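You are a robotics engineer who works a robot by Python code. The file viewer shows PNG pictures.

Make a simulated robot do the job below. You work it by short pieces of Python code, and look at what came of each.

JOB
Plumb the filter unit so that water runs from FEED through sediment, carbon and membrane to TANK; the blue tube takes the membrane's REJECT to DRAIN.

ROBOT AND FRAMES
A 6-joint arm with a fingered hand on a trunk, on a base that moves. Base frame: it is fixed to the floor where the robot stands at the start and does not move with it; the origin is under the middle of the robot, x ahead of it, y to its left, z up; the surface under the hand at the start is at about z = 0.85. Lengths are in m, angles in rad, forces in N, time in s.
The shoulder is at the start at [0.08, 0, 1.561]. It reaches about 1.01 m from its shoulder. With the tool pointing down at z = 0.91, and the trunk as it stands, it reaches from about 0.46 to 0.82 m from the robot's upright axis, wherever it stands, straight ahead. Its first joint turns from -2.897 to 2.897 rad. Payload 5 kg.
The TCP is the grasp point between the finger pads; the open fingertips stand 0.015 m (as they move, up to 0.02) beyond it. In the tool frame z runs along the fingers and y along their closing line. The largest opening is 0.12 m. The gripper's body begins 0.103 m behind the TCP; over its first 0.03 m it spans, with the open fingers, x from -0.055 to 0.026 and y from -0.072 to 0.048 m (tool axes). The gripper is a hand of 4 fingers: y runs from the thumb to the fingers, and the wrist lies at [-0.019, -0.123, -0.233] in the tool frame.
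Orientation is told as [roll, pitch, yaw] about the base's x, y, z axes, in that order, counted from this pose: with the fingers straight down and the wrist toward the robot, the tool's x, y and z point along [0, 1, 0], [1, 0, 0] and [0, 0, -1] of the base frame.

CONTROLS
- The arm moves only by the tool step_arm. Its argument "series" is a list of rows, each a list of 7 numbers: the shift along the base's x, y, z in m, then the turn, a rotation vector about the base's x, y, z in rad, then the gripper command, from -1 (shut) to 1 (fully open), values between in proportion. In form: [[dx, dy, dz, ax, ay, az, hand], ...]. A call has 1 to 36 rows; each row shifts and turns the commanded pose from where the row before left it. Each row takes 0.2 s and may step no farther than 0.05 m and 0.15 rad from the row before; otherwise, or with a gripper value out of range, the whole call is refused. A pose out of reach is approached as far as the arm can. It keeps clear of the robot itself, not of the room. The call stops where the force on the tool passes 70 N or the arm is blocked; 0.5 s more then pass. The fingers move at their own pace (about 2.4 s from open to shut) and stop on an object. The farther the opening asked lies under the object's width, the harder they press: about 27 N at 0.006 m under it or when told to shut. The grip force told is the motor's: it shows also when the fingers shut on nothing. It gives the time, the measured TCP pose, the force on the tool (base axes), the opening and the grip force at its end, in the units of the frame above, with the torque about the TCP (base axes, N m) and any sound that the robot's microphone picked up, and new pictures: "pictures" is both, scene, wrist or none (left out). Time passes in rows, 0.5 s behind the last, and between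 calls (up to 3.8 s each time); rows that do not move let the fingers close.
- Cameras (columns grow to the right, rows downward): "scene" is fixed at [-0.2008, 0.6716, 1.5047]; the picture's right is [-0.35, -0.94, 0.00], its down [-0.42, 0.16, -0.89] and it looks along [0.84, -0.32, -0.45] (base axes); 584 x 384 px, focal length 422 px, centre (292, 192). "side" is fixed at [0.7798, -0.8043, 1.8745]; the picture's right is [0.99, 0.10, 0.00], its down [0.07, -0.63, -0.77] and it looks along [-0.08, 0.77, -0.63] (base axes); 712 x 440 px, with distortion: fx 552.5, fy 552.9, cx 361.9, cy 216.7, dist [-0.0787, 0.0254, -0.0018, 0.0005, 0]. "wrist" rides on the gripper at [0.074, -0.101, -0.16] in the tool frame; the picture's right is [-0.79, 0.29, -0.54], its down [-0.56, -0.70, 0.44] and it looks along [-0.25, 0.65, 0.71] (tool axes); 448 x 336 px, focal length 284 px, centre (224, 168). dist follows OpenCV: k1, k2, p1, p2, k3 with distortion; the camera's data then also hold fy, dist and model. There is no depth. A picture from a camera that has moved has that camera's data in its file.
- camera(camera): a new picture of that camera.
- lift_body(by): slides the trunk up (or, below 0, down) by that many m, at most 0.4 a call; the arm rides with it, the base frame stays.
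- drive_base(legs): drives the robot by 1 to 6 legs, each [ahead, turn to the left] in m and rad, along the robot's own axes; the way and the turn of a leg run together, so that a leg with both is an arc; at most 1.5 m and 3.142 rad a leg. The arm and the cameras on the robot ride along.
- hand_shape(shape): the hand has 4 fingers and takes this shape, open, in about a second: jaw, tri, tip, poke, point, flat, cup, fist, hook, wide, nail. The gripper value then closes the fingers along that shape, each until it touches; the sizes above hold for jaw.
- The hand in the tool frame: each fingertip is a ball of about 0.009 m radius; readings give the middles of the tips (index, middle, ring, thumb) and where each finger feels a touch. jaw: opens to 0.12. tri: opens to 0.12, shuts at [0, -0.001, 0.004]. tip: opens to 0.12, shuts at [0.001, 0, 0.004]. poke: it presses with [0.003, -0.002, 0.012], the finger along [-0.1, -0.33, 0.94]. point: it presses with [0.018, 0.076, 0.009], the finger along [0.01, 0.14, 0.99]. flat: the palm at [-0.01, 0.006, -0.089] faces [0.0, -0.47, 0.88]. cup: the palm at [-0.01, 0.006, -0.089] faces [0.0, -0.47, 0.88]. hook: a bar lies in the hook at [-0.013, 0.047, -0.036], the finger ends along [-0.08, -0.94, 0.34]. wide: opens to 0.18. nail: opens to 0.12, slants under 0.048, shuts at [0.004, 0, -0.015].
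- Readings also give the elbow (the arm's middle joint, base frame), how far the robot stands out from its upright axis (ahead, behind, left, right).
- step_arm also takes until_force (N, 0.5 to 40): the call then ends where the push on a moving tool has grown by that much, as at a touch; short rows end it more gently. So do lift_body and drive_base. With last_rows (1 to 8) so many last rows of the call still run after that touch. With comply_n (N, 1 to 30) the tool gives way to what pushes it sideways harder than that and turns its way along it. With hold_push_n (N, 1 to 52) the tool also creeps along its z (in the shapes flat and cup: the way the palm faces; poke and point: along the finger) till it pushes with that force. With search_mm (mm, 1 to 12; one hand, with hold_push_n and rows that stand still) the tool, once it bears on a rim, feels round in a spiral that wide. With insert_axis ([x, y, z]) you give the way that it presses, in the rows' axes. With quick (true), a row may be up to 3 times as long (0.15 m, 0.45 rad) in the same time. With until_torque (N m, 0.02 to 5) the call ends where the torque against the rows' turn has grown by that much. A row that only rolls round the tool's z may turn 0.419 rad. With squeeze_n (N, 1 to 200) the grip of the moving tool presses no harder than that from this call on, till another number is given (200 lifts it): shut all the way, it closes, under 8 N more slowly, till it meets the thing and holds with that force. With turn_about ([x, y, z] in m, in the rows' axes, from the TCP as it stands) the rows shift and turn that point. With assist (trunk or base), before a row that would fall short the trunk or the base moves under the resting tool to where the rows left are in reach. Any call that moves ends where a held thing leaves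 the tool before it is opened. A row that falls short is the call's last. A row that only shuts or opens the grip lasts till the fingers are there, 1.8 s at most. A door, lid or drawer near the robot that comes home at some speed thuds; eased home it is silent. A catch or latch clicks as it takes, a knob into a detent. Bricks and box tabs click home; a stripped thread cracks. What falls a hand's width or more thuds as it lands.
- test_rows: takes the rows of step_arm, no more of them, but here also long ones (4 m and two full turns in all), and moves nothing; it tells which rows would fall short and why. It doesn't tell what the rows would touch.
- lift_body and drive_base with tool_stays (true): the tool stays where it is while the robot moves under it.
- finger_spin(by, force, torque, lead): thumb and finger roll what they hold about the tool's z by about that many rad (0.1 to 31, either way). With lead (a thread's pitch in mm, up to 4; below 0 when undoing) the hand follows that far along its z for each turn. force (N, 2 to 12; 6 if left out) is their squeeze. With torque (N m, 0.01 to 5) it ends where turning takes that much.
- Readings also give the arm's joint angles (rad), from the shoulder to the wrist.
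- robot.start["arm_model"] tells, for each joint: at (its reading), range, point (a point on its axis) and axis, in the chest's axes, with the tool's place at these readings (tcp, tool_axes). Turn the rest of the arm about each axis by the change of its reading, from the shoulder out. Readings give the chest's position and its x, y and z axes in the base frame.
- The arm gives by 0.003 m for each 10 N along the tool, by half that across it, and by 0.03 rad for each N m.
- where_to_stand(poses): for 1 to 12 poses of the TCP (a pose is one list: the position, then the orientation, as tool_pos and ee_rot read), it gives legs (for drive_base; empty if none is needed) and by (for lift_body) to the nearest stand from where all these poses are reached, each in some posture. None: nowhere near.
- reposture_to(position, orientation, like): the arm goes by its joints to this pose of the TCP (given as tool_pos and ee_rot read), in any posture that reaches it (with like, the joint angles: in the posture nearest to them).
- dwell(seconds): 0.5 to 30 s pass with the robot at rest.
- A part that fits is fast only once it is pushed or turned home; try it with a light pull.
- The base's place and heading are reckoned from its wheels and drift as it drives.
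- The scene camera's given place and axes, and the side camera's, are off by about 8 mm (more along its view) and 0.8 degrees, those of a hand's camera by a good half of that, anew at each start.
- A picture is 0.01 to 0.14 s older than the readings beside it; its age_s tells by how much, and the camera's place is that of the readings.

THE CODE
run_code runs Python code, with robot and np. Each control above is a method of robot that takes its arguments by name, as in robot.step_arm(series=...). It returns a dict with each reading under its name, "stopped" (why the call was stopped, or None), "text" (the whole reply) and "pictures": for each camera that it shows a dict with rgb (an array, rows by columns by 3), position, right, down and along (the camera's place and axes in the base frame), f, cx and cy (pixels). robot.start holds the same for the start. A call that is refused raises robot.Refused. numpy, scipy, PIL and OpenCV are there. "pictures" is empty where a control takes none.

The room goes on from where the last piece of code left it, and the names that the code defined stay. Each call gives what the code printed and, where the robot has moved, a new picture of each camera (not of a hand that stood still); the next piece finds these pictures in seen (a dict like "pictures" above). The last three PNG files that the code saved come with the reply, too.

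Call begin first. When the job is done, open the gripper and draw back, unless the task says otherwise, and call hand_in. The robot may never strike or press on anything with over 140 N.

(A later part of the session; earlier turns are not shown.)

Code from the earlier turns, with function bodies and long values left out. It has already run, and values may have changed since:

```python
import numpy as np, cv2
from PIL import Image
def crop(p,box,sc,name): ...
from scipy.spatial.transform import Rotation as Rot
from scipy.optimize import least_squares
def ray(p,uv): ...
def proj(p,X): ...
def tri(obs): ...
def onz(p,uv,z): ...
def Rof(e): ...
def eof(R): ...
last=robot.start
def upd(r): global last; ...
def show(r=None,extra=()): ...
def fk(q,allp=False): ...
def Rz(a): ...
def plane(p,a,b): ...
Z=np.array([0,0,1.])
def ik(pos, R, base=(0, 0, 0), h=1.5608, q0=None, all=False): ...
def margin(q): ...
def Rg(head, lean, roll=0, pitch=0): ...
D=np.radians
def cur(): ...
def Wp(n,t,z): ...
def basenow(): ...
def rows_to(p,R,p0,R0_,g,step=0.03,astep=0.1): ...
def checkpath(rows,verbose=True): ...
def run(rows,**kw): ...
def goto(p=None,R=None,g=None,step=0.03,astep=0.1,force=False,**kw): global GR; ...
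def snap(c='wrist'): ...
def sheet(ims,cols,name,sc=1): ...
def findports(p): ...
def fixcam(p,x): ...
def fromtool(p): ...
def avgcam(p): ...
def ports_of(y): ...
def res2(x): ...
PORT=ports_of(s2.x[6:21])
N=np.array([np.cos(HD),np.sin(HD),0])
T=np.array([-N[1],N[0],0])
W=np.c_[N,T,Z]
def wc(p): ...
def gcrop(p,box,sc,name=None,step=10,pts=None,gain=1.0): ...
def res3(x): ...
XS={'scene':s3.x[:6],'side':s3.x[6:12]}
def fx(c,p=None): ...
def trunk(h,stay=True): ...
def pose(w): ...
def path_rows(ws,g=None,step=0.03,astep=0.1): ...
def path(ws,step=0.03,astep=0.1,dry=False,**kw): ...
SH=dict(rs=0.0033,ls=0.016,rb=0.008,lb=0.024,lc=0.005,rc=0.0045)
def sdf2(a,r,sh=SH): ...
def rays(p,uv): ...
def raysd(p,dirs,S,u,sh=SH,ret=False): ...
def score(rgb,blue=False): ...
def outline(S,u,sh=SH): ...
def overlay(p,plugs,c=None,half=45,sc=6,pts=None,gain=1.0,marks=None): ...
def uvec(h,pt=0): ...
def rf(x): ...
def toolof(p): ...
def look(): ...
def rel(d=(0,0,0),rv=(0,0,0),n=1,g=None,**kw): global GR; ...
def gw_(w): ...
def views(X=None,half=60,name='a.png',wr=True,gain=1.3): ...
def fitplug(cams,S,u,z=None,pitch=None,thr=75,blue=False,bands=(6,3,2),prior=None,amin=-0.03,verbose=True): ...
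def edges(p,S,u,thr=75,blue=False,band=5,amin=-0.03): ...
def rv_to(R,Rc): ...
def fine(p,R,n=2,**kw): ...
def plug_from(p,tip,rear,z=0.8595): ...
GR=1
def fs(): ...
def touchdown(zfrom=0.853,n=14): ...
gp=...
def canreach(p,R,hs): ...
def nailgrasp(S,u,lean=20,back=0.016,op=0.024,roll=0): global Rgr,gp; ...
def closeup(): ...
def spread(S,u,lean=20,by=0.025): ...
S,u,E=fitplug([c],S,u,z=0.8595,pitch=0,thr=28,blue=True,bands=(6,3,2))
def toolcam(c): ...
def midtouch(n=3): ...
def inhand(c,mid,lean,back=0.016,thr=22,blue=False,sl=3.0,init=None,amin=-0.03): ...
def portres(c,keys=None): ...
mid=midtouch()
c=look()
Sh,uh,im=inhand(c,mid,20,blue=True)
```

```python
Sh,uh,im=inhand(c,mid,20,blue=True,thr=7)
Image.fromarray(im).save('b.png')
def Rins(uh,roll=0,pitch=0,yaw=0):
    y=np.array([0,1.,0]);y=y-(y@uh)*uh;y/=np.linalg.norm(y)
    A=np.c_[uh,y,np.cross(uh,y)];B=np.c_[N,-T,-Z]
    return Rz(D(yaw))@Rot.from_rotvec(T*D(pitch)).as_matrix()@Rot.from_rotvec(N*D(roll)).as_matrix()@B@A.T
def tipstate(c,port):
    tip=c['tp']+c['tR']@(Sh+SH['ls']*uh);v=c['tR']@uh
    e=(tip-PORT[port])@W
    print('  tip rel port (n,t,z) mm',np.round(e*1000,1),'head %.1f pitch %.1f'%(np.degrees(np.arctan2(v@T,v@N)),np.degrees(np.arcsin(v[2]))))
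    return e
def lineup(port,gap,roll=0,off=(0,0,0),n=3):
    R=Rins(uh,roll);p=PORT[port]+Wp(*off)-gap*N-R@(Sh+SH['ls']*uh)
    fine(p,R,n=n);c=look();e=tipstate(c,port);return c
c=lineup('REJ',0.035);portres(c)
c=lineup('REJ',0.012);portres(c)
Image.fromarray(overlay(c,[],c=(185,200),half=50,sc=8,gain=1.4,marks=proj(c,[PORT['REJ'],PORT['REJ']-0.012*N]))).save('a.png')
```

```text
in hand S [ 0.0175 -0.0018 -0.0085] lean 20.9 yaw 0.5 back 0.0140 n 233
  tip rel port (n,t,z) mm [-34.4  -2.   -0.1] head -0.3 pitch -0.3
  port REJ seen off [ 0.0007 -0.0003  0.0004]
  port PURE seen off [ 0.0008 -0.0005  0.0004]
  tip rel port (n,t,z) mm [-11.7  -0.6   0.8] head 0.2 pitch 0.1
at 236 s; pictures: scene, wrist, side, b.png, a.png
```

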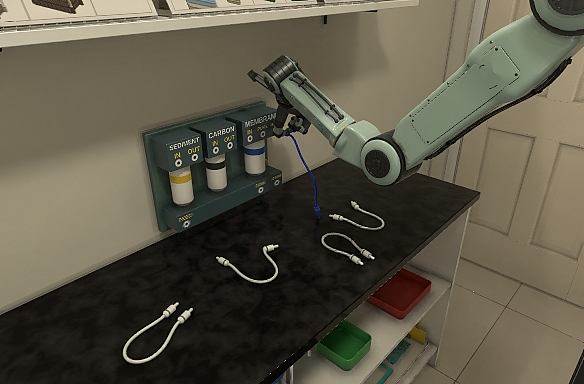

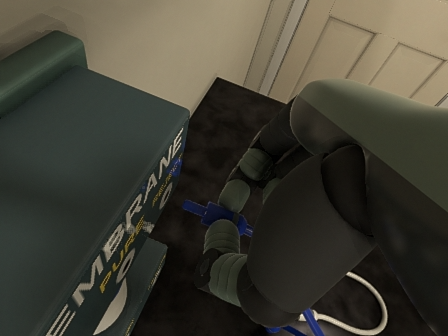

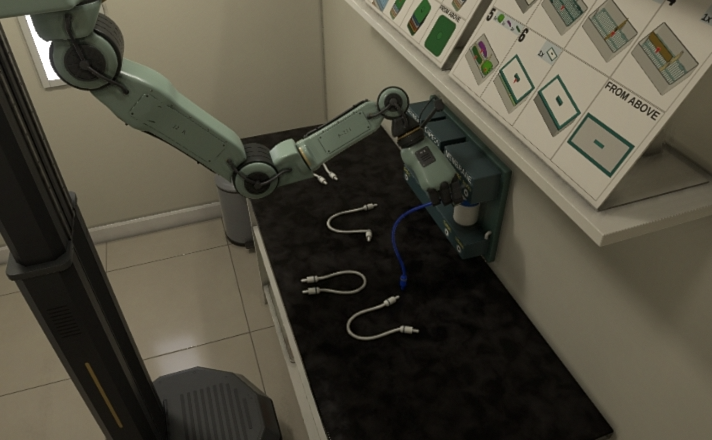

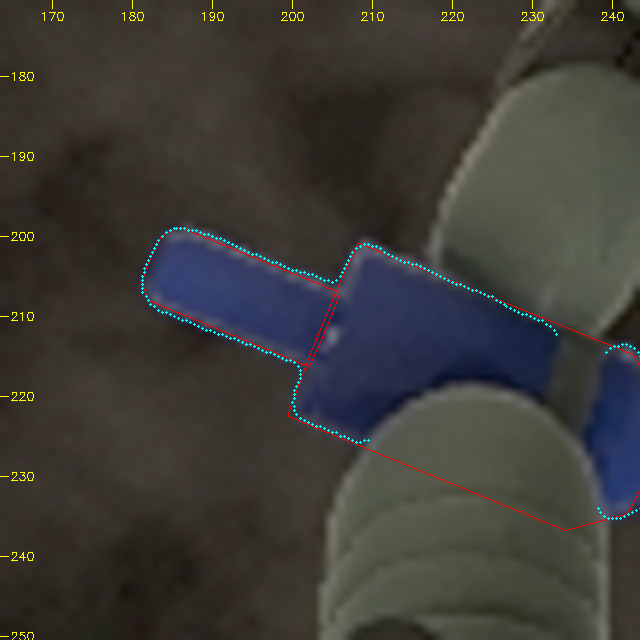

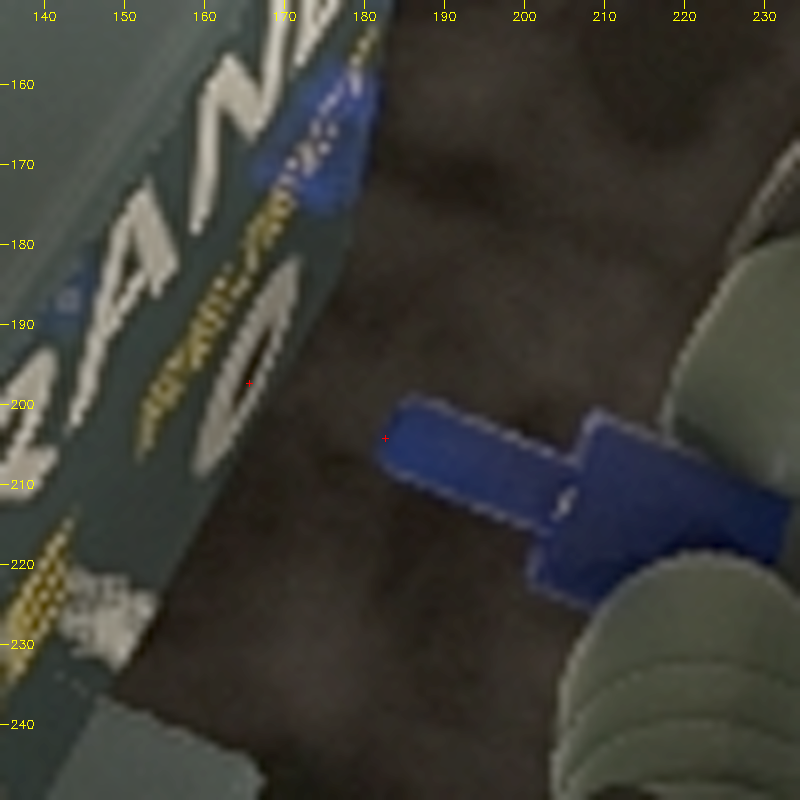

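```python
def Fw(): return np.round(np.array(last.get('mean force',last['wrist_force']))@W,1)
def adv(d,f,port,step=0.001,**kw):
    n=max(1,int(round(abs(d)/step)))
    r=rel(N*d,n=n,until_force=f,**kw);c=look();e=tipstate(c,port);print('  F',Fw(),'sound',r.get('sound'),[l for l in r['text'].split('\n') if 'sound' in l or 'click' in l or 'hear' in l]);fs();return c
rel(Wp(0,-0.0004,0.0002))
c=adv(0.022,3,'REJ')
Image.fromarray(overlay(c,[],c=(200,205),half=50,sc=8,gain=1.4)).save('a.png')
```

```text
STOPPED stopped in row 18: the force on the tool changed by as much as was asked; the commanded pose now lies on the row's line, as far along as the tool got
  tip rel port (n,t,z) mm [ 0.7 -1.7  0.9] head 0.2 pitch 0.2
  F [-3.4 -1.1 -1.8] sound None []
   gf 20.6 w 0.006 idx [0.009, 0.0104, -0.0137] th [0.0032, -0.0162, -0.0168] touch [[0.0084, 0.0053, -0.0126], None, None, [0.007, -0.01, -0.0105]] F [-2.6, -2.4, -1.8]
at 241 s; pictures: scene, wrist, side, a.png
```

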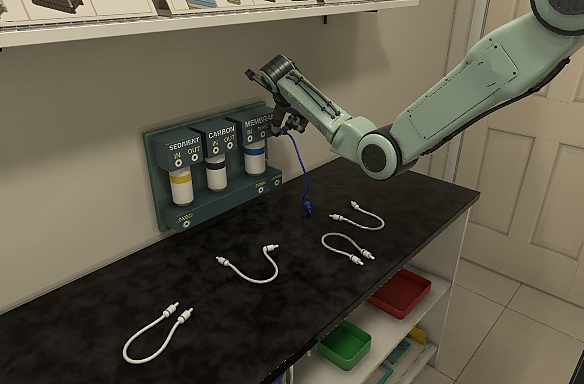

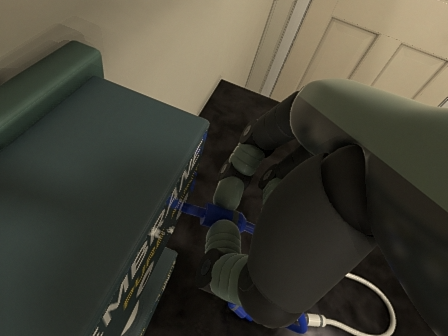

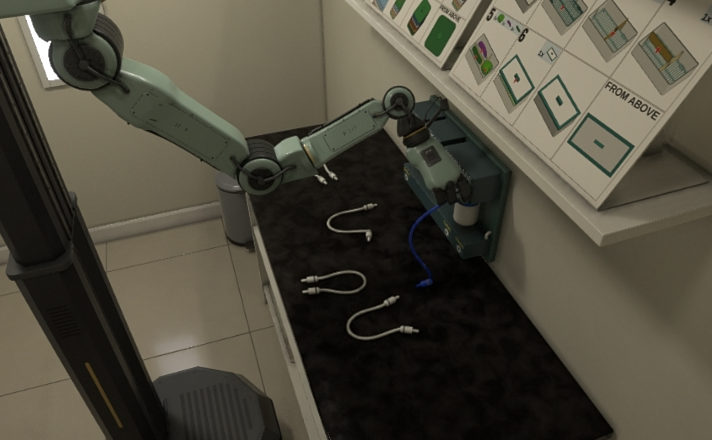

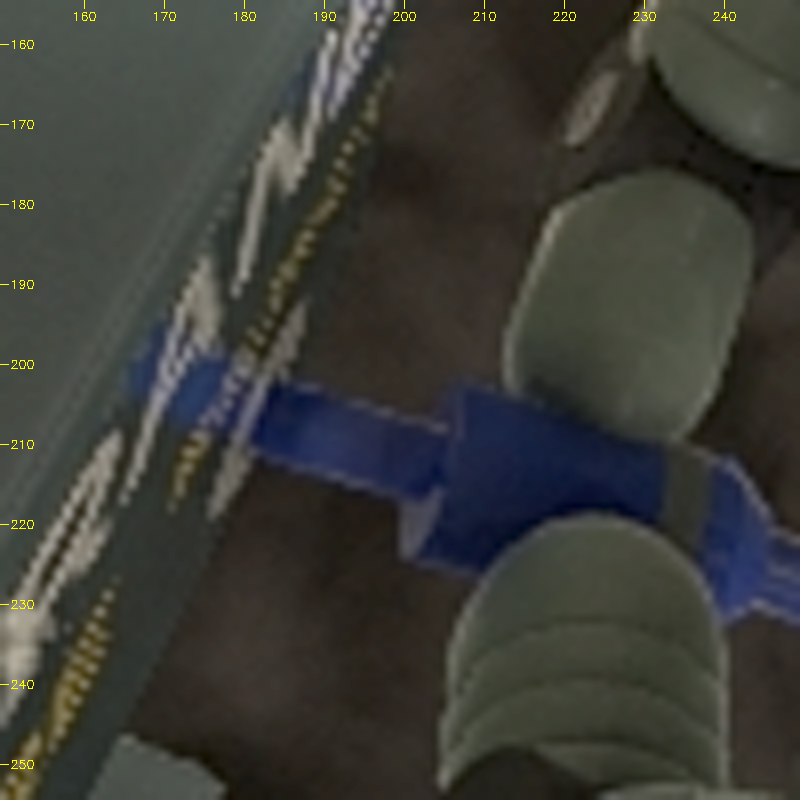

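```python
print(last['text'])
mid=midtouch();c=look();print(mid)
Sh2,uh2,im=inhand(c,mid,10,blue=True,thr=7,sl=30,init=(Sh,uh))
tip=c['tp']+c['tR']@(Sh2+0.015*uh2);print((tip-PORT['REJ'])@W)
Image.fromarray(im).save('b.png')
views(PORT['REJ'],half=30,gain=1.5)
```

```text
time: 240.8
tool_pos: [0.897, 0.2477, 1.0884]
ee_rot: [0.368, 0.005, -1.124]
wrist_force: [-2.6, -2.4, -1.8]
torque: [0.01, -0.05, 0.03]
width: 0.006
gripper_force: 20.6
shape: nail
fingertips: [[0.009, 0.0104, -0.0137], [-0.0107, -0.0023, -0.0689], [-0.0327, -0.0044, -0.0779], [0.0032, -0.0162, -0.0168]]
touch: [[0.0084, 0.0053, -0.0126], -, -, [0.007, -0.01, -0.0105]]
joint angles: [0.054, 0.632, 0.0, 1.37, -0.616, -1.588, 1.485]
elbow: [0.4499, 0.1935, 1.194]
joints allow a turn about the tool's z of: [1.396, -3.665]
trunk travel left (down, up): [-0.778, 0.062]
robot x, y, heading: [0.1189, 0.063, 0.433]
stands out: [0.799, 0.296, 0.338, 0.338]
chest position: [0.126, 0.0581, 1.4983]
chest axes: [[0.9074, 0.4203, 0.0003], [-0.4203, 0.9074, 0.0002], [-0.0002, -0.0003, 1.0]]
stopped in row 18: the force on the tool changed by as much as was asked; the commanded pose now lies on the row's line, as far along as the tool got
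[ 0.005  -0.0017 -0.0129]
in hand S [ 0.018  -0.0026 -0.0097] lean 13.9 yaw -4.4 back 0.0134 n 212
[0.0005 0.0018 0.0031]
at 247 s; pictures: scene, wrist, side, b.png, a.png
```

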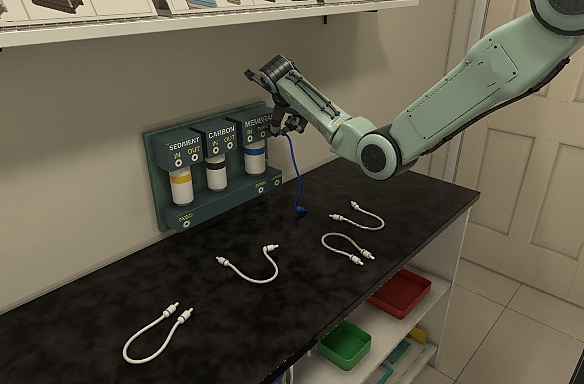

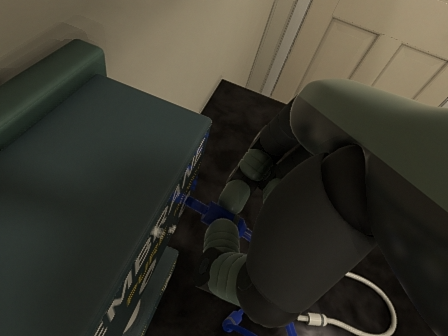

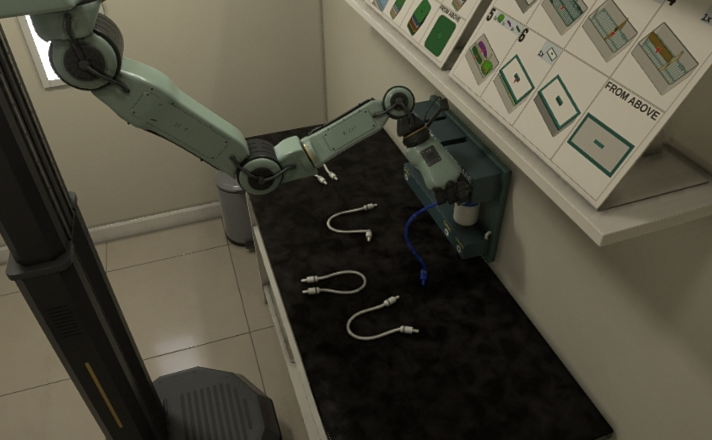

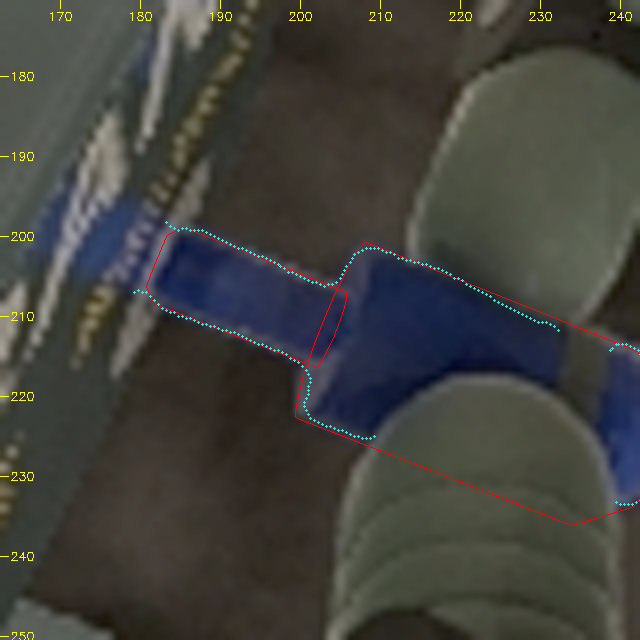

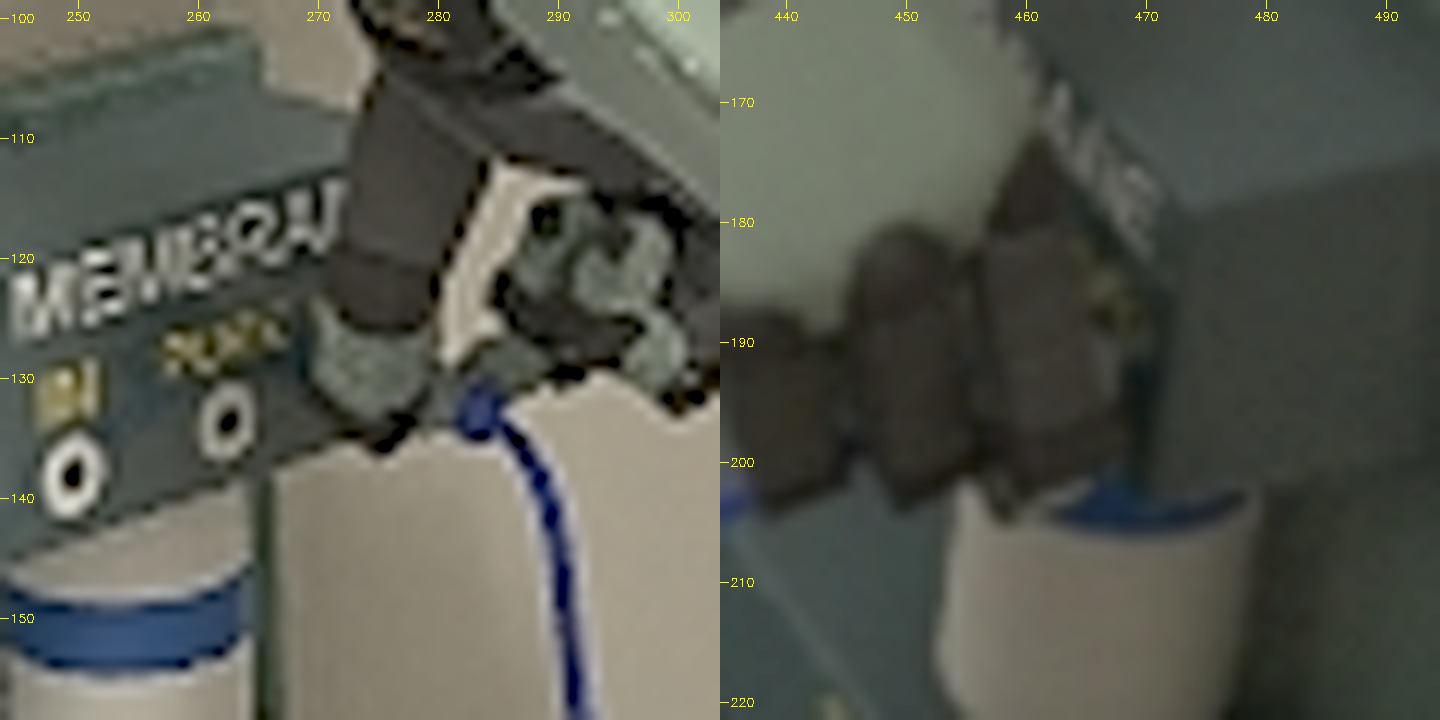

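```python
r=upd(robot.dwell(seconds=2));print(r['text']);print(Fw())
c=look()
Image.fromarray(overlay(c,[],c=(200,205),half=35,sc=12,gain=1.6)).save('b.png')
views(Wp(0.87,-0.17,0.97),half=60,gain=1.6)
```

```text
time: 252.5
tool_pos: [0.8965, 0.2489, 1.0886]
ee_rot: [0.368, 0.005, -1.123]
wrist_force: [-2.0, -1.2, -0.6]
mean force: [-2.15, -1.02, -0.18]
torque: [0.02, -0.05, 0.02]
width: 0.0049
gripper_force: 26.8
shape: nail
fingertips: [[0.0051, 0.0109, -0.014], [-0.0117, -0.0021, -0.0707], [-0.0334, -0.0046, -0.078], [0.0047, -0.0147, -0.0169]]
touch: [[0.0031, 0.0055, -0.0108], -, -, [0.0027, -0.0092, -0.011]]
joint angles: [0.052, 0.632, 0.0, 1.368, -0.616, -1.587, 1.489]
elbow: [0.4488, 0.1941, 1.1944]
trunk travel left (down, up): [-0.778, 0.062]
robot x, y, heading: [0.1189, 0.063, 0.433]
stands out: [0.799, 0.296, 0.338, 0.338]
chest position: [0.1261, 0.0583, 1.4983]
chest axes: [[0.9074, 0.4204, 0.0002], [-0.4204, 0.9074, 0.0001], [-0.0002, -0.0002, 1.0]]
[-2.4 -0.  -0.2]
at 252 s; pictures: scene, wrist, side, b.png, a.png
```

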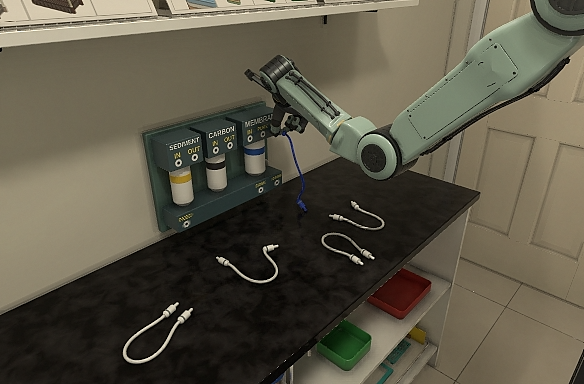

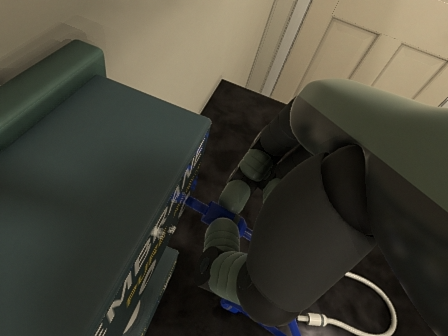

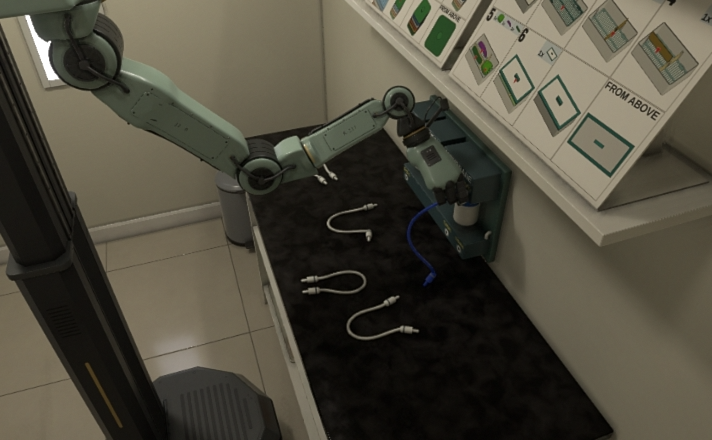

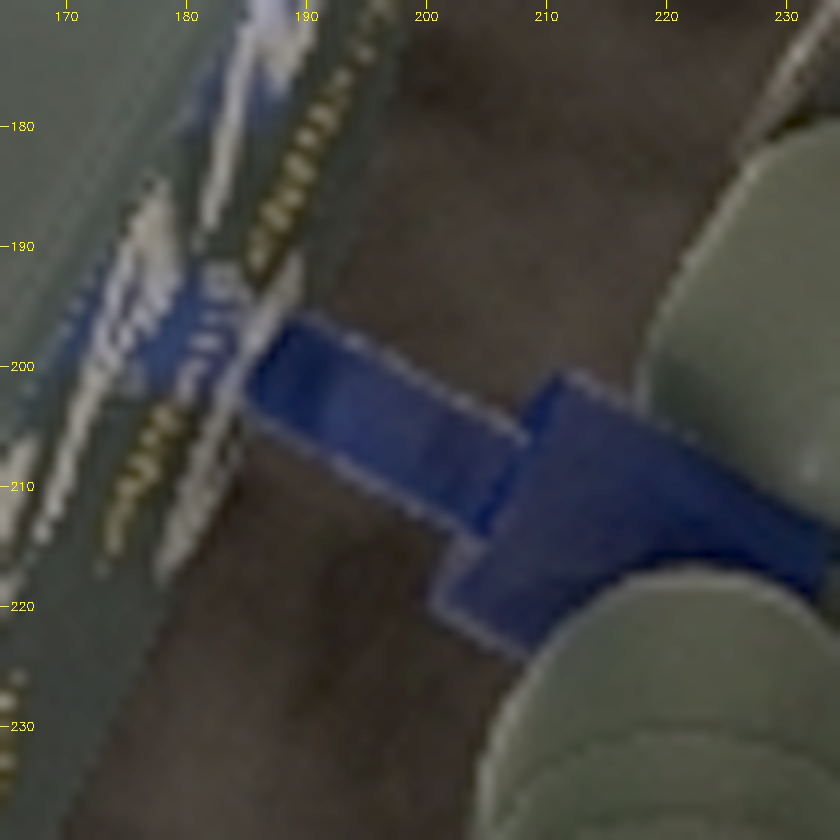

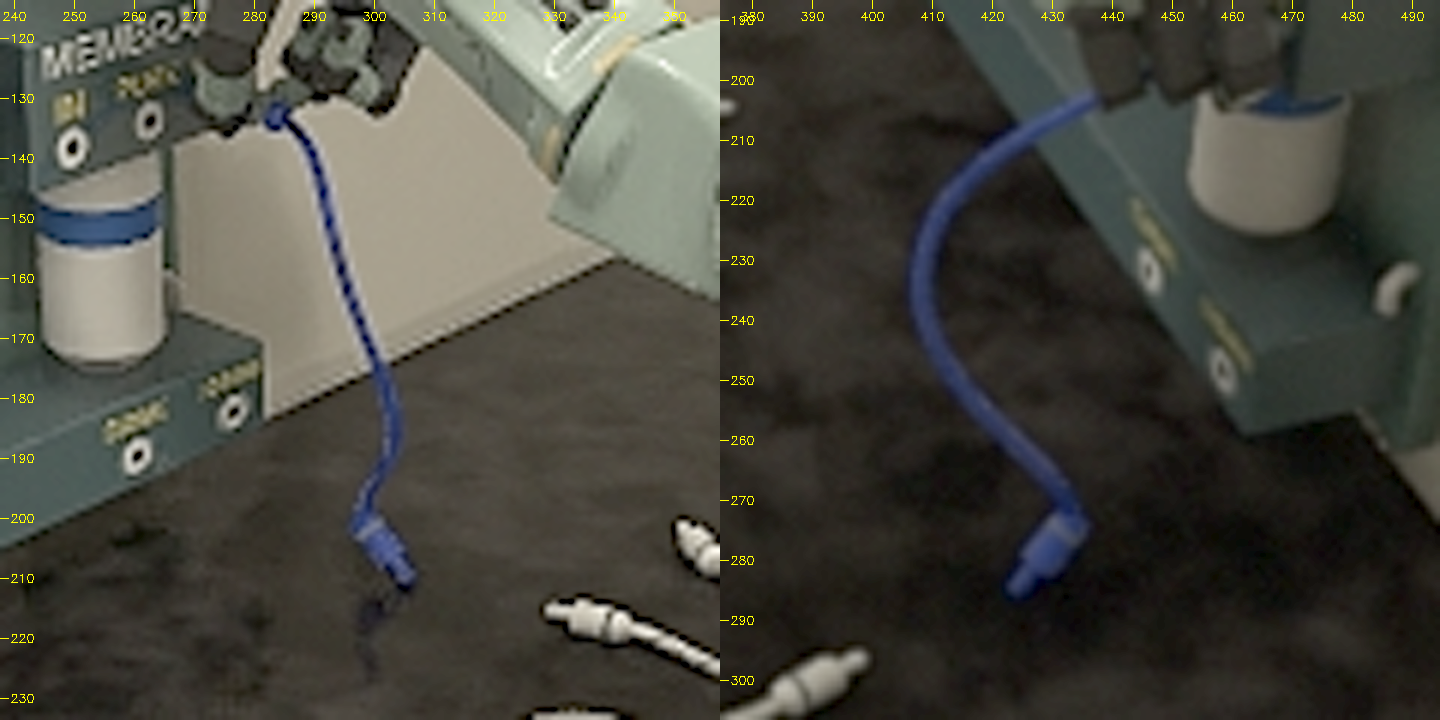

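```python
rel(-N*0.03,n=8);fs()
for i in range(2):
    upd(robot.dwell(seconds=1.5));fs()
mid=midtouch();c=look();print(mid)
Sh2,uh2,im=inhand(c,mid,10,blue=True,thr=7,sl=30,init=(Sh,uh))
def pnp(c):
    ob=[]
    for ch,cf,d,ra in findports(c):
        ds={k:np.linalg.norm(proj(c,X)-cf) for k,X in PORT.items()};k=min(ds,key=ds.get)
        if ds[k]<6 and ra<0.55: ob.append((k,cf))
    if not ob: print('  no ports');return np.zeros(3)
    s=least_squares(lambda x:np.r_[np.concatenate([(proj(c,PORT[k]+x*1e-3)-uv)/0.1 for k,uv in ob]),x/1.5],np.zeros(3))
    print('  pnp',[k for k,_ in ob],'ports off mm',np.round(s.x@W,1),'sd',np.round(np.sqrt(np.diag(W.T@np.linalg.inv(s.jac.T@s.jac)@W)),1),'res',np.round(s.fun[:-3]*.1,2));return s.x*1e-3
pnp(c)
sheet([im,overlay(c,[],c=(210,210),half=40,sc=8,gain=1.6)],2,'a.png')
```

```text
gf 11.8 w 0.0051 idx [0.0051, 0.0109, -0.014] th [0.0029, -0.0161, -0.0166] touch [[0.0034, 0.0048, -0.0119], None, None, [0.0032, -0.0095, -0.0116]] F [0.4, -0.6, -0.7]
   gf 12.1 w 0.0051 idx [0.0051, 0.0109, -0.014] th [0.0029, -0.0161, -0.0166] touch [[0.0043, 0.0056, -0.0127], None, None, [0.0021, -0.0091, -0.0117]] F [-0.2, 0.1, -0.43]
   gf 12.1 w 0.0051 idx [0.0051, 0.0109, -0.014] th [0.0029, -0.0161, -0.0166] touch [[0.0045, 0.0054, -0.0118], None, None, [0.0025, -0.0093, -0.0119]] F [-0.12, -0.05, -0.15]
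[ 0.0036 -0.0017 -0.0123]
in hand S [ 0.0166 -0.0008 -0.0074] lean 19.8 yaw 5.3 back 0.0139 n 212
  pnp ['REJ', 'PURE'] ports off mm [-0.  -0.9  0. ] sd [0.1 0.1 0.3] res [-0.03 -0.02  0.03  0.02]
at 259 s; pictures: scene, wrist, side, a.png
```

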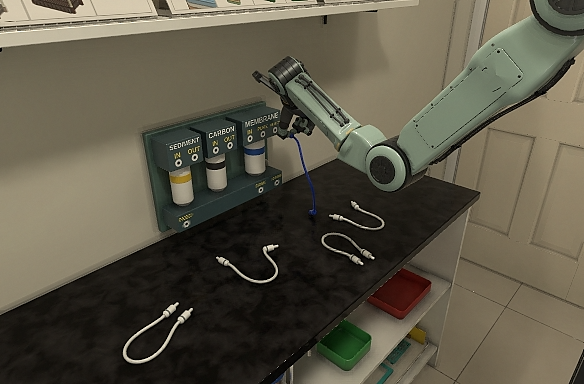

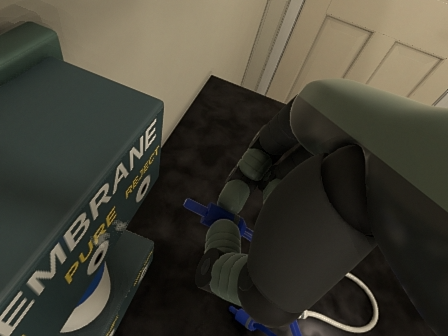

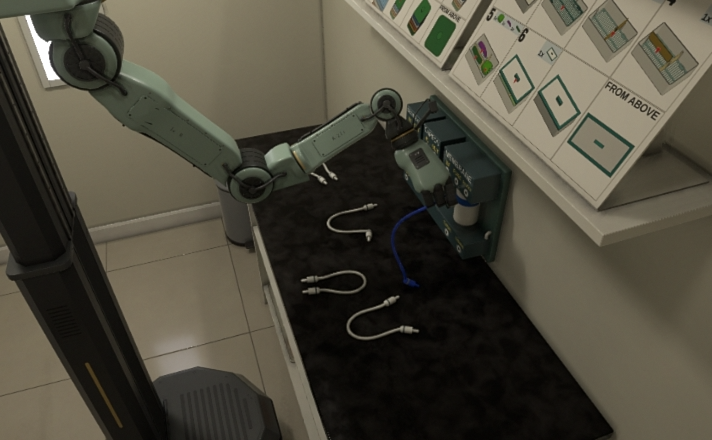

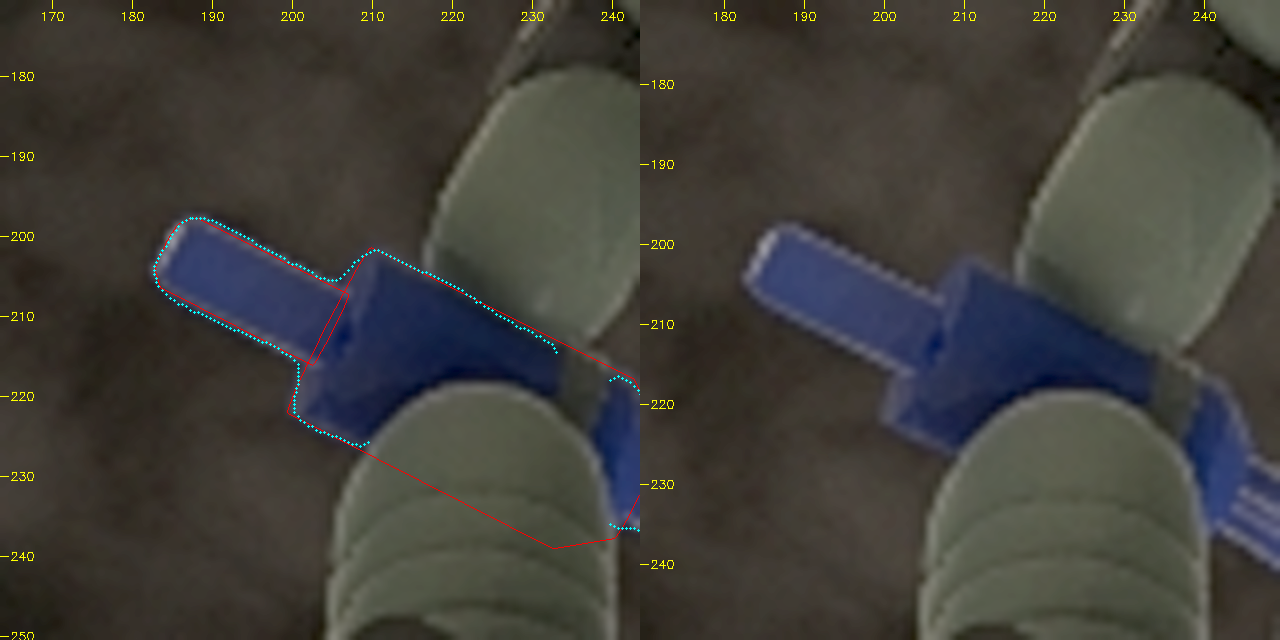

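```python
def fxavg(cn,n=4):
    ps=[robot.camera(camera=cn)['pictures'][cn] for _ in range(n)]
    p=dict(ps[-1]);p['rgb']=np.mean([q['rgb'] for q in ps],0).round().astype(np.uint8);return fixcam(p,XS[cn])
Sh,uh=Sh2,uh2
path([(0.85,-0.15,1.09,-12,20),(0.84,-0.16,1.09,-28,20)],step=0.012,astep=0.06);upd(robot.dwell(seconds=1.5));fs()
c=look();sd_=fxavg('side');sc_=fxavg('scene');pnp(c)
S=c['tp']+c['tR']@Sh;u=c['tR']@uh
sheet([overlay(c,[(S,u)],half=40,sc=7,gain=1.5),overlay(sd_,[(S,u)],half=20,sc=14,gain=1.8),overlay(sc_,[(S,u)],half=20,sc=14,gain=1.5)],3,'a.png')
```

```text
path margin 0.07 jump 0.05 q [ 0.01  0.62  1.4  -0.78 -1.93  1.84]
   gf 12.6 w 0.0051 idx [0.0051, 0.0109, -0.014] th [0.0029, -0.0161, -0.0166] touch [[0.0039, 0.005, -0.0113], None, None, [0.0028, -0.0093, -0.0121]] F [0.05, -0.18, -0.17]
  pnp ['REJ'] ports off mm [0.4 0.1 0.1] sd [0.4 0.6 1.3] res [ 0. -0.]
at 263 s; pictures: scene, wrist, side, a.png
```

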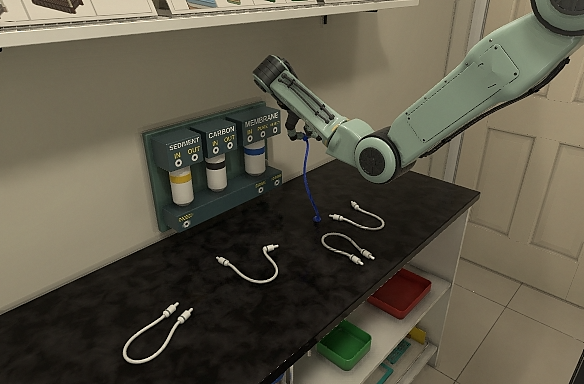

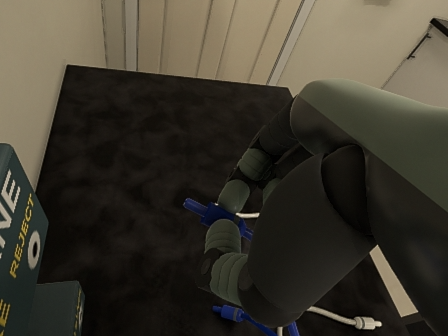

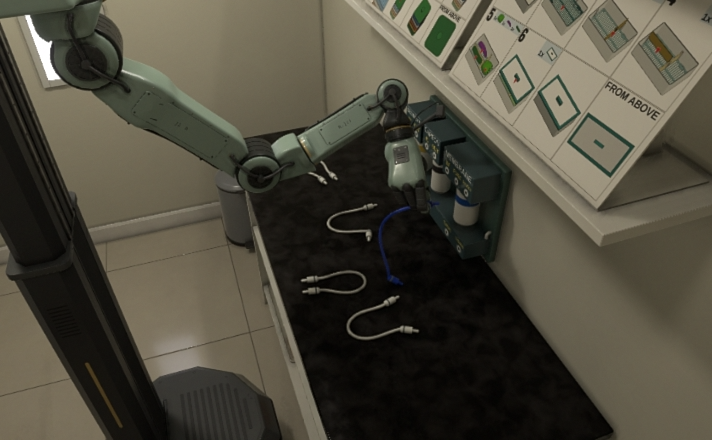

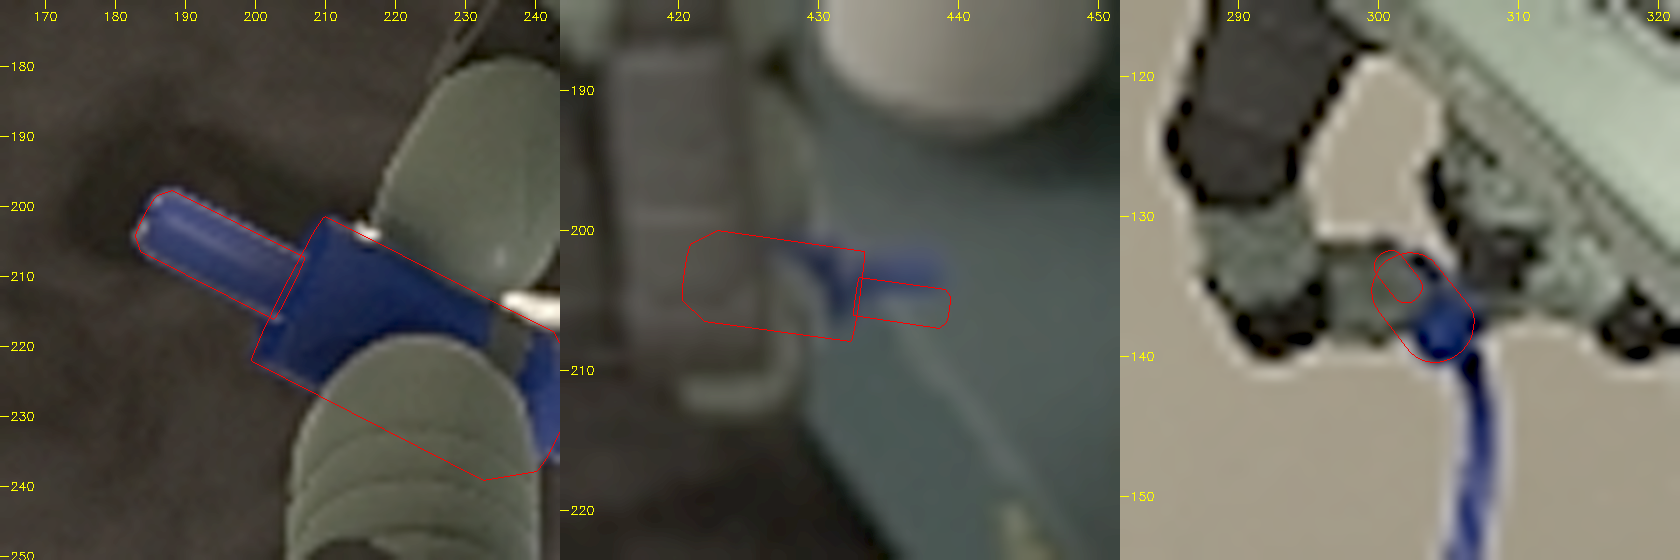

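```python
def score(rgb,blue=False):
    a=rgb.astype(float)
    return a[...,2]-np.maximum(a[...,0],a[...,1]) if blue else a[...,0]
print(score(sd_['rgb'],True)[198:209,428:442].astype(int))
def fit2(c,others,S,u,mid,thr,blue,bands=(4,2.5,1.5)):
    # plug in tool frame from wrist + fixed cameras
    cams=[]
    for p in [c]+others:
        q=dict(p);q['tp'],q['tR']=c['tp'],c['tR'];cams.append(toolcam(q))
    def pr(s,v):
        d=mid-s;d=d-(d@v)*v;return list(d/0.0006)
    S,u,E=fitplug(cams,S,u,thr=thr,blue=blue,bands=bands,prior=pr,verbose=False)
    d=mid-S;print('in hand S',S,'lean %.1f yaw %.1f back %.4f'%(np.degrees(np.arctan2(u[2],u[0])),np.degrees(np.arcsin(u[1])),(S-mid)@u),'n',[len(e) for e in E],'off mid',np.round(d-(d@u)*u,4))
    ims=[overlay(cams[0],[(S,u)],pts=E[0],half=40,sc=7,gain=1.5)]+[overlay(q,[(S,u)],pts=e,half=14,sc=20,gain=1.8) for q,e in zip(cams[1:],E[1:])]
    return S,u,ims
u0=np.array([np.cos(D(10)),0,np.sin(D(10))])
S2,u2,ims=fit2(c,[sd_],mid+0.014*u0,u0,mid,[7,10],True)
sheet(ims,2,'a.png')
```

```text
[[-7 -7 -6 -5 -4 -3 -3 -3 -2 -2 -2 -2 -2 -3]
 [-4 -4 -3 -3 -2 -2 -3 -2 -3 -3 -3 -3 -3 -3]
 [ 1  3  3  4  1  0 -1 -1  0  1  1 -2 -2 -3]
 [ 6  9 11 10  8  5  5  7  8  9  7  3 -2 -3]
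 [ 5  9 12 13 12 12 14 17 20 20 17  8  0 -2]
 [ 0  4  9 13 16 18 21 24 25 25 19 10  2 -2]
 [-5  0  5 12 15 17 18 19 20 19 15  8  1 -2]
 [-6 -3  3 10 13 12 11  9  8  8  6  2 -1 -3]
 [-5 -3  1  6  9  8  4  2  1  0 -1 -2 -3 -4]
 [-6 -4 -1  4  4  2  0 -1 -2 -3 -4 -3 -3 -4]
 [-5 -3 -2  0  0 -1 -1 -2 -4 -4 -5 -3 -4 -3]]
in hand S [ 0.0174 -0.0024 -0.0101] lean 7.6 yaw -1.5 back 0.0140 n [212, 37] off mid [ 0.0001  0.0003 -0.0004]
at 263 s; pictures: a.png
```

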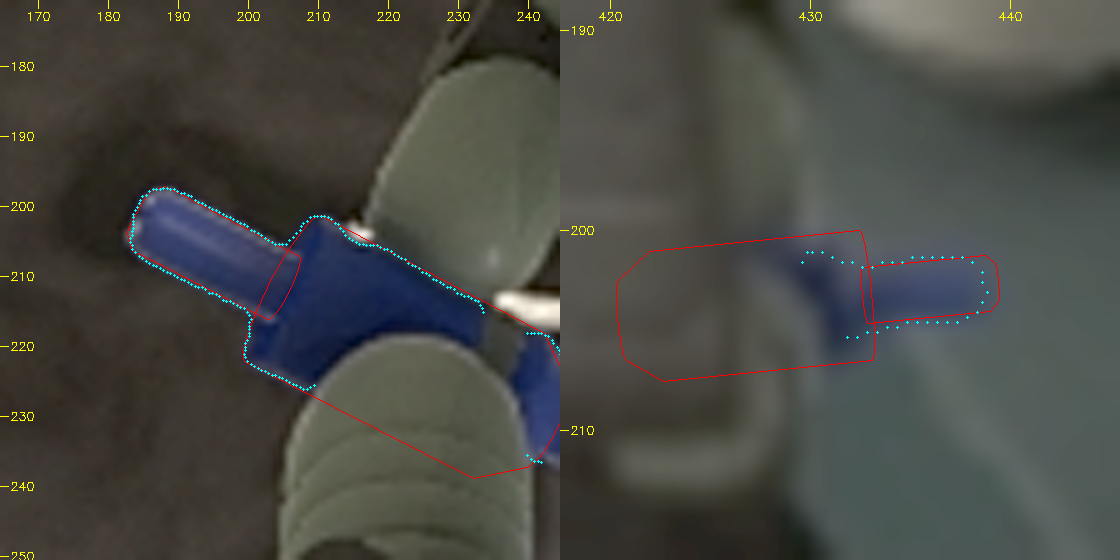

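```python
Sh,uh=S2,u2
def rawpnp(c):
    # tool pose corrected by the ports seen
    off=pnp(c);q=dict(c);q['tp']=c['tp']-off;q['position']=c['position']-off;return q
R=Rins(uh);p=PORT['REJ']-0.07*N-R@(Sh+0.015*uh)
goto(p,R,step=0.012,astep=0.05);upd(robot.dwell(seconds=1))
c=rawpnp(look());e=tipstate(c,'REJ')
rel(Wp(0.02,-e[1],-e[2]),rv_to(R,c['tR']),n=3)
c=rawpnp(look());e=tipstate(c,'REJ');fs()
sd_=fxavg('side');S=c['tp']+c['tR']@Sh;u=c['tR']@uh
sheet([overlay(c,[(S,u)],half=40,sc=7,gain=1.5),overlay(sd_,[(S,u)],half=20,sc=14,gain=1.8,marks=proj(sd_,[PORT['REJ'],PORT['PURE']]))],2,'a.png')
```

```text
pnp ['REJ'] ports off mm [ 0.  -0.2  0.1] sd [0.4 0.7 1.2] res [-0.  0.]
  tip rel port (n,t,z) mm [-71.7  -1.1  -0.2] head -0.1 pitch 0.2
  pnp ['REJ'] ports off mm [ 0.7 -0.3  0.4] sd [0.3 0.8 1.3] res [0. 0.]
  tip rel port (n,t,z) mm [-51.4  -0.5  -0.9] head 0.4 pitch 0.0
   gf 12.5 w 0.005 idx [0.0055, 0.01, -0.0143] th [0.0034, -0.0165, -0.0159] touch [[0.0043, 0.004, -0.0115], None, None, [0.0028, -0.0093, -0.0114]] F [0.3, -0.6, -1.4]
at 268 s; pictures: scene, wrist, side, a.png
```

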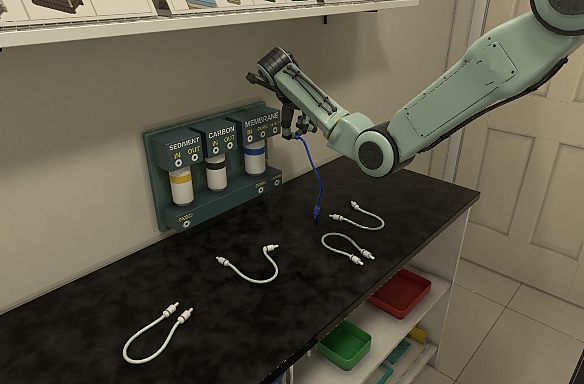

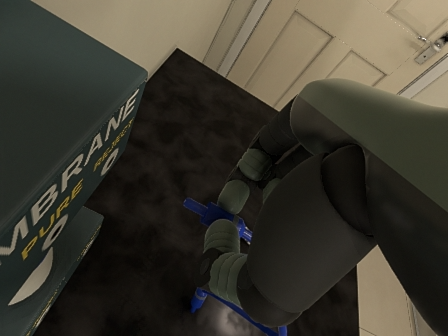

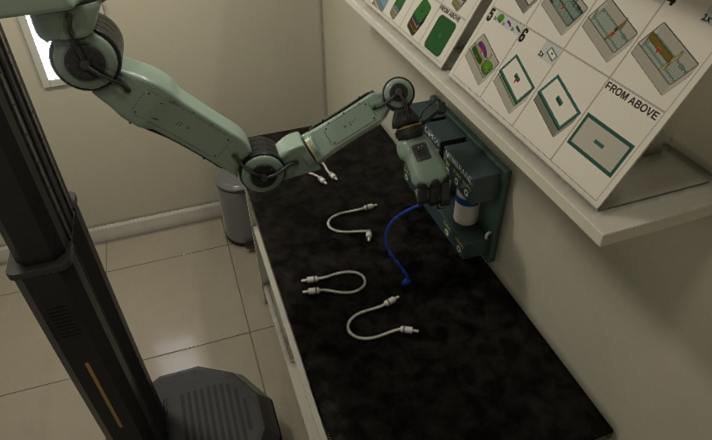

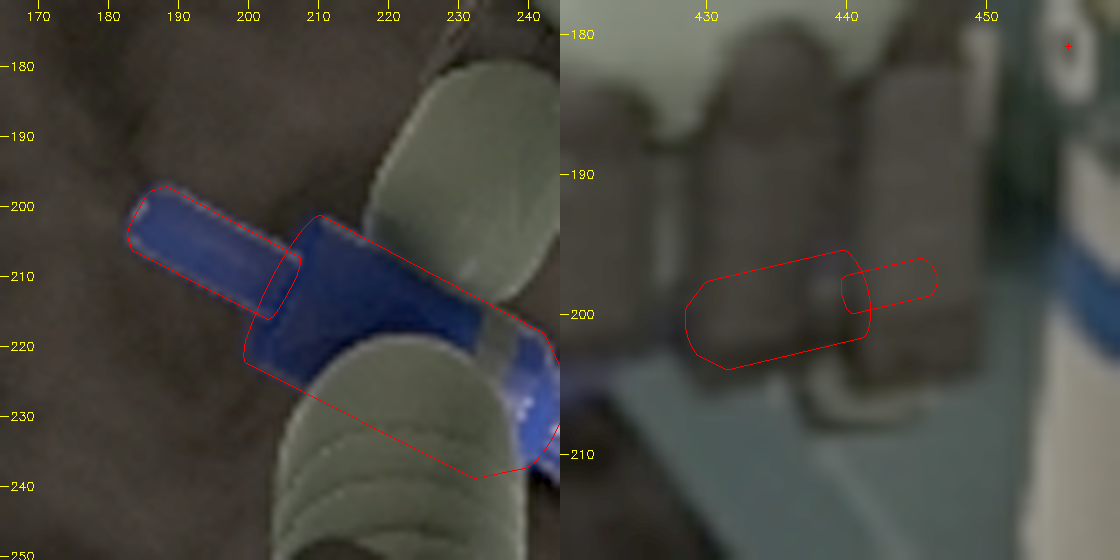

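```python
rel(Wp(0.022,0.0003,0.0005),n=4);c=look();e=tipstate(c,'REJ')
rel(Wp(0.022,0,0),n=5,until_force=2);c=look();e=tipstate(c,'REJ')
c=adv(0.016,2,'REJ')
Image.fromarray(overlay(c,[],c=(200,205),half=50,sc=8,gain=1.4)).save('a.png')
```

```text
tip rel port (n,t,z) mm [-28.4   0.9   1.4] head 0.4 pitch 0.0
  tip rel port (n,t,z) mm [-6.7 -0.2  2.2] head 0.3 pitch 0.0
STOPPED stopped in row 15: the force on the tool changed by as much as was asked; the commanded pose now lies on the row's line, as far along as the tool got
  tip rel port (n,t,z) mm [ 5.  -1.4  1.4] head 0.3 pitch 0.1
  F [-0.7 -0.2 -0.7] sound None []
   gf 15.4 w 0.0049 idx [0.0055, 0.01, -0.0143] th [0.0034, -0.0165, -0.0159] touch [[0.0037, 0.0039, -0.0093], None, None, [0.0041, -0.0092, -0.0108]] F [-0.5, -0.5, -0.7]
at 275 s; pictures: scene, wrist, side, a.png
```

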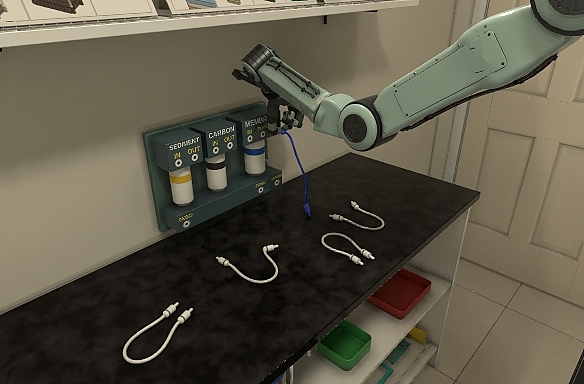

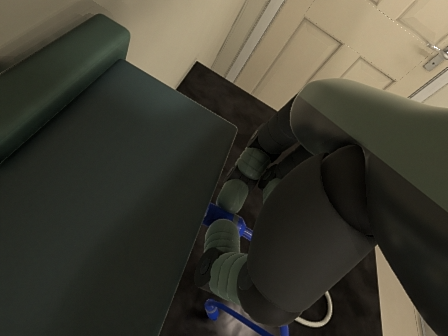

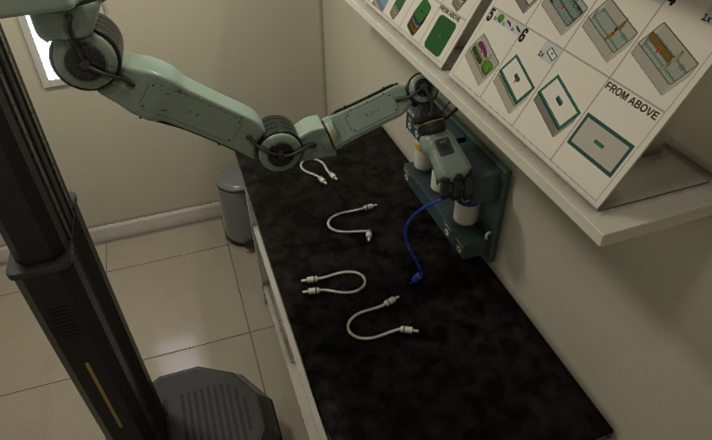

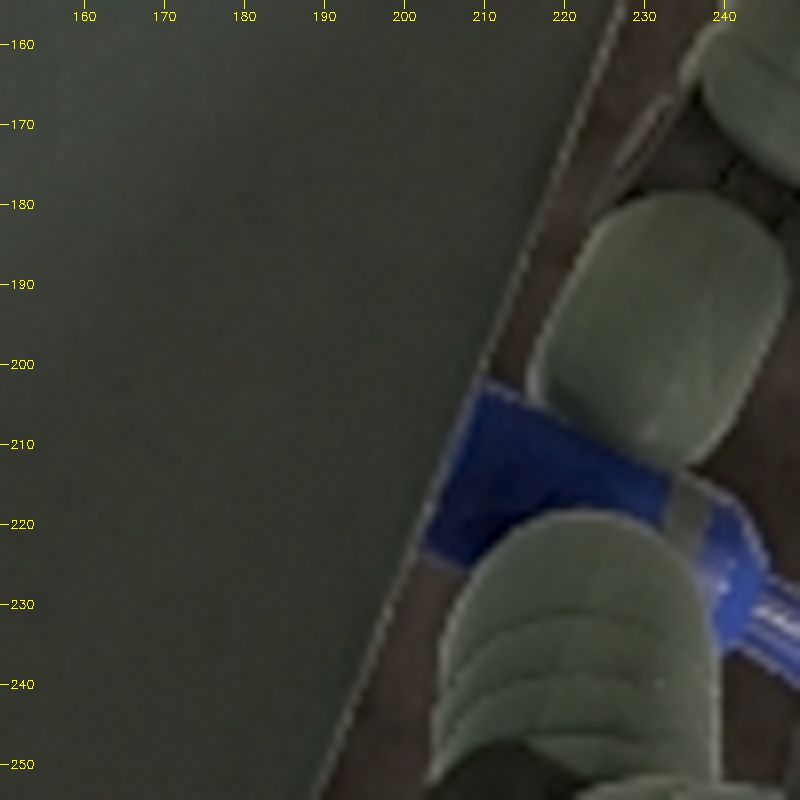

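```python
def push(d,port,lat=(0,0)):
    r=run([list(Wp(d,*lat))+[0,0,0,GR]]+[[0]*6+[GR]]*2)
    c=look();e=tipstate(c,port)
    t=r.get('touch') or [None]*4
    print('    F',Fw(),'gf',r['gripper_force'],'idx',r['fingertips'][0],'th',r['fingertips'][3],'touch',t[0],t[3],[l for l in r['text'].split('\n') if any(w in l for w in('sound','click','hear','micro'))])
    return c,e
for i in range(5):
    c,e=push(0.002,'REJ',(0.0003,-0.0004) if i<2 else (0,0))
    if Fw()[0]<-10: break
Image.fromarray(overlay(c,[],c=(220,205),half=50,sc=8,gain=1.4)).save('a.png')
```

```text
tip rel port (n,t,z) mm [ 6.4 -0.6  1.5] head 0.4 pitch 0.1
    F [-3.5  0.4 -0.3] gf 26.3 idx [0.0053, 0.0098, -0.0138] th [0.0031, -0.0165, -0.0161] touch [0.0018, 0.0046, -0.0097] [0.0035, -0.0094, -0.0101] []
  tip rel port (n,t,z) mm [8.7 0.4 0.1] head 0.4 pitch 0.1
    F [-4.2 -0.4 -0.1] gf 27.0 idx [0.0053, 0.0098, -0.0138] th [0.0043, -0.0162, -0.0171] touch [0.0024, 0.0039, -0.0097] [0.0018, -0.0085, -0.0097] []
  tip rel port (n,t,z) mm [10.2  0.6  1.5] head 0.2 pitch 0.0
    F [-4.7 -0.7 -0.3] gf 27.4 idx [0.0053, 0.0098, -0.0138] th [0.0043, -0.0162, -0.0171] touch [0.0024, 0.0041, -0.0089] [0.0019, -0.009, -0.0095] []
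  tip rel port (n,t,z) mm [10.9  1.2 -0.6] head 0.2 pitch 0.0
    F [-6.1 -0.4 -0.1] gf 26.6 idx [0.0052, 0.0103, -0.0135] th [0.0037, -0.0163, -0.0174] touch [0.0018, 0.0045, -0.0095] [0.0025, -0.0085, -0.01] []
  tip rel port (n,t,z) mm [12.   0.2  0.2] head 0.2 pitch -0.0
    F [-7.2 -0.2  0.3] gf 27.5 idx [0.0052, 0.0103, -0.0135] th [0.0029, -0.0141, -0.0167] touch [0.0021, 0.0051, -0.0102] [0.0013, -0.0086, -0.0098] []
at 281 s; pictures: scene, wrist, side, a.png
```

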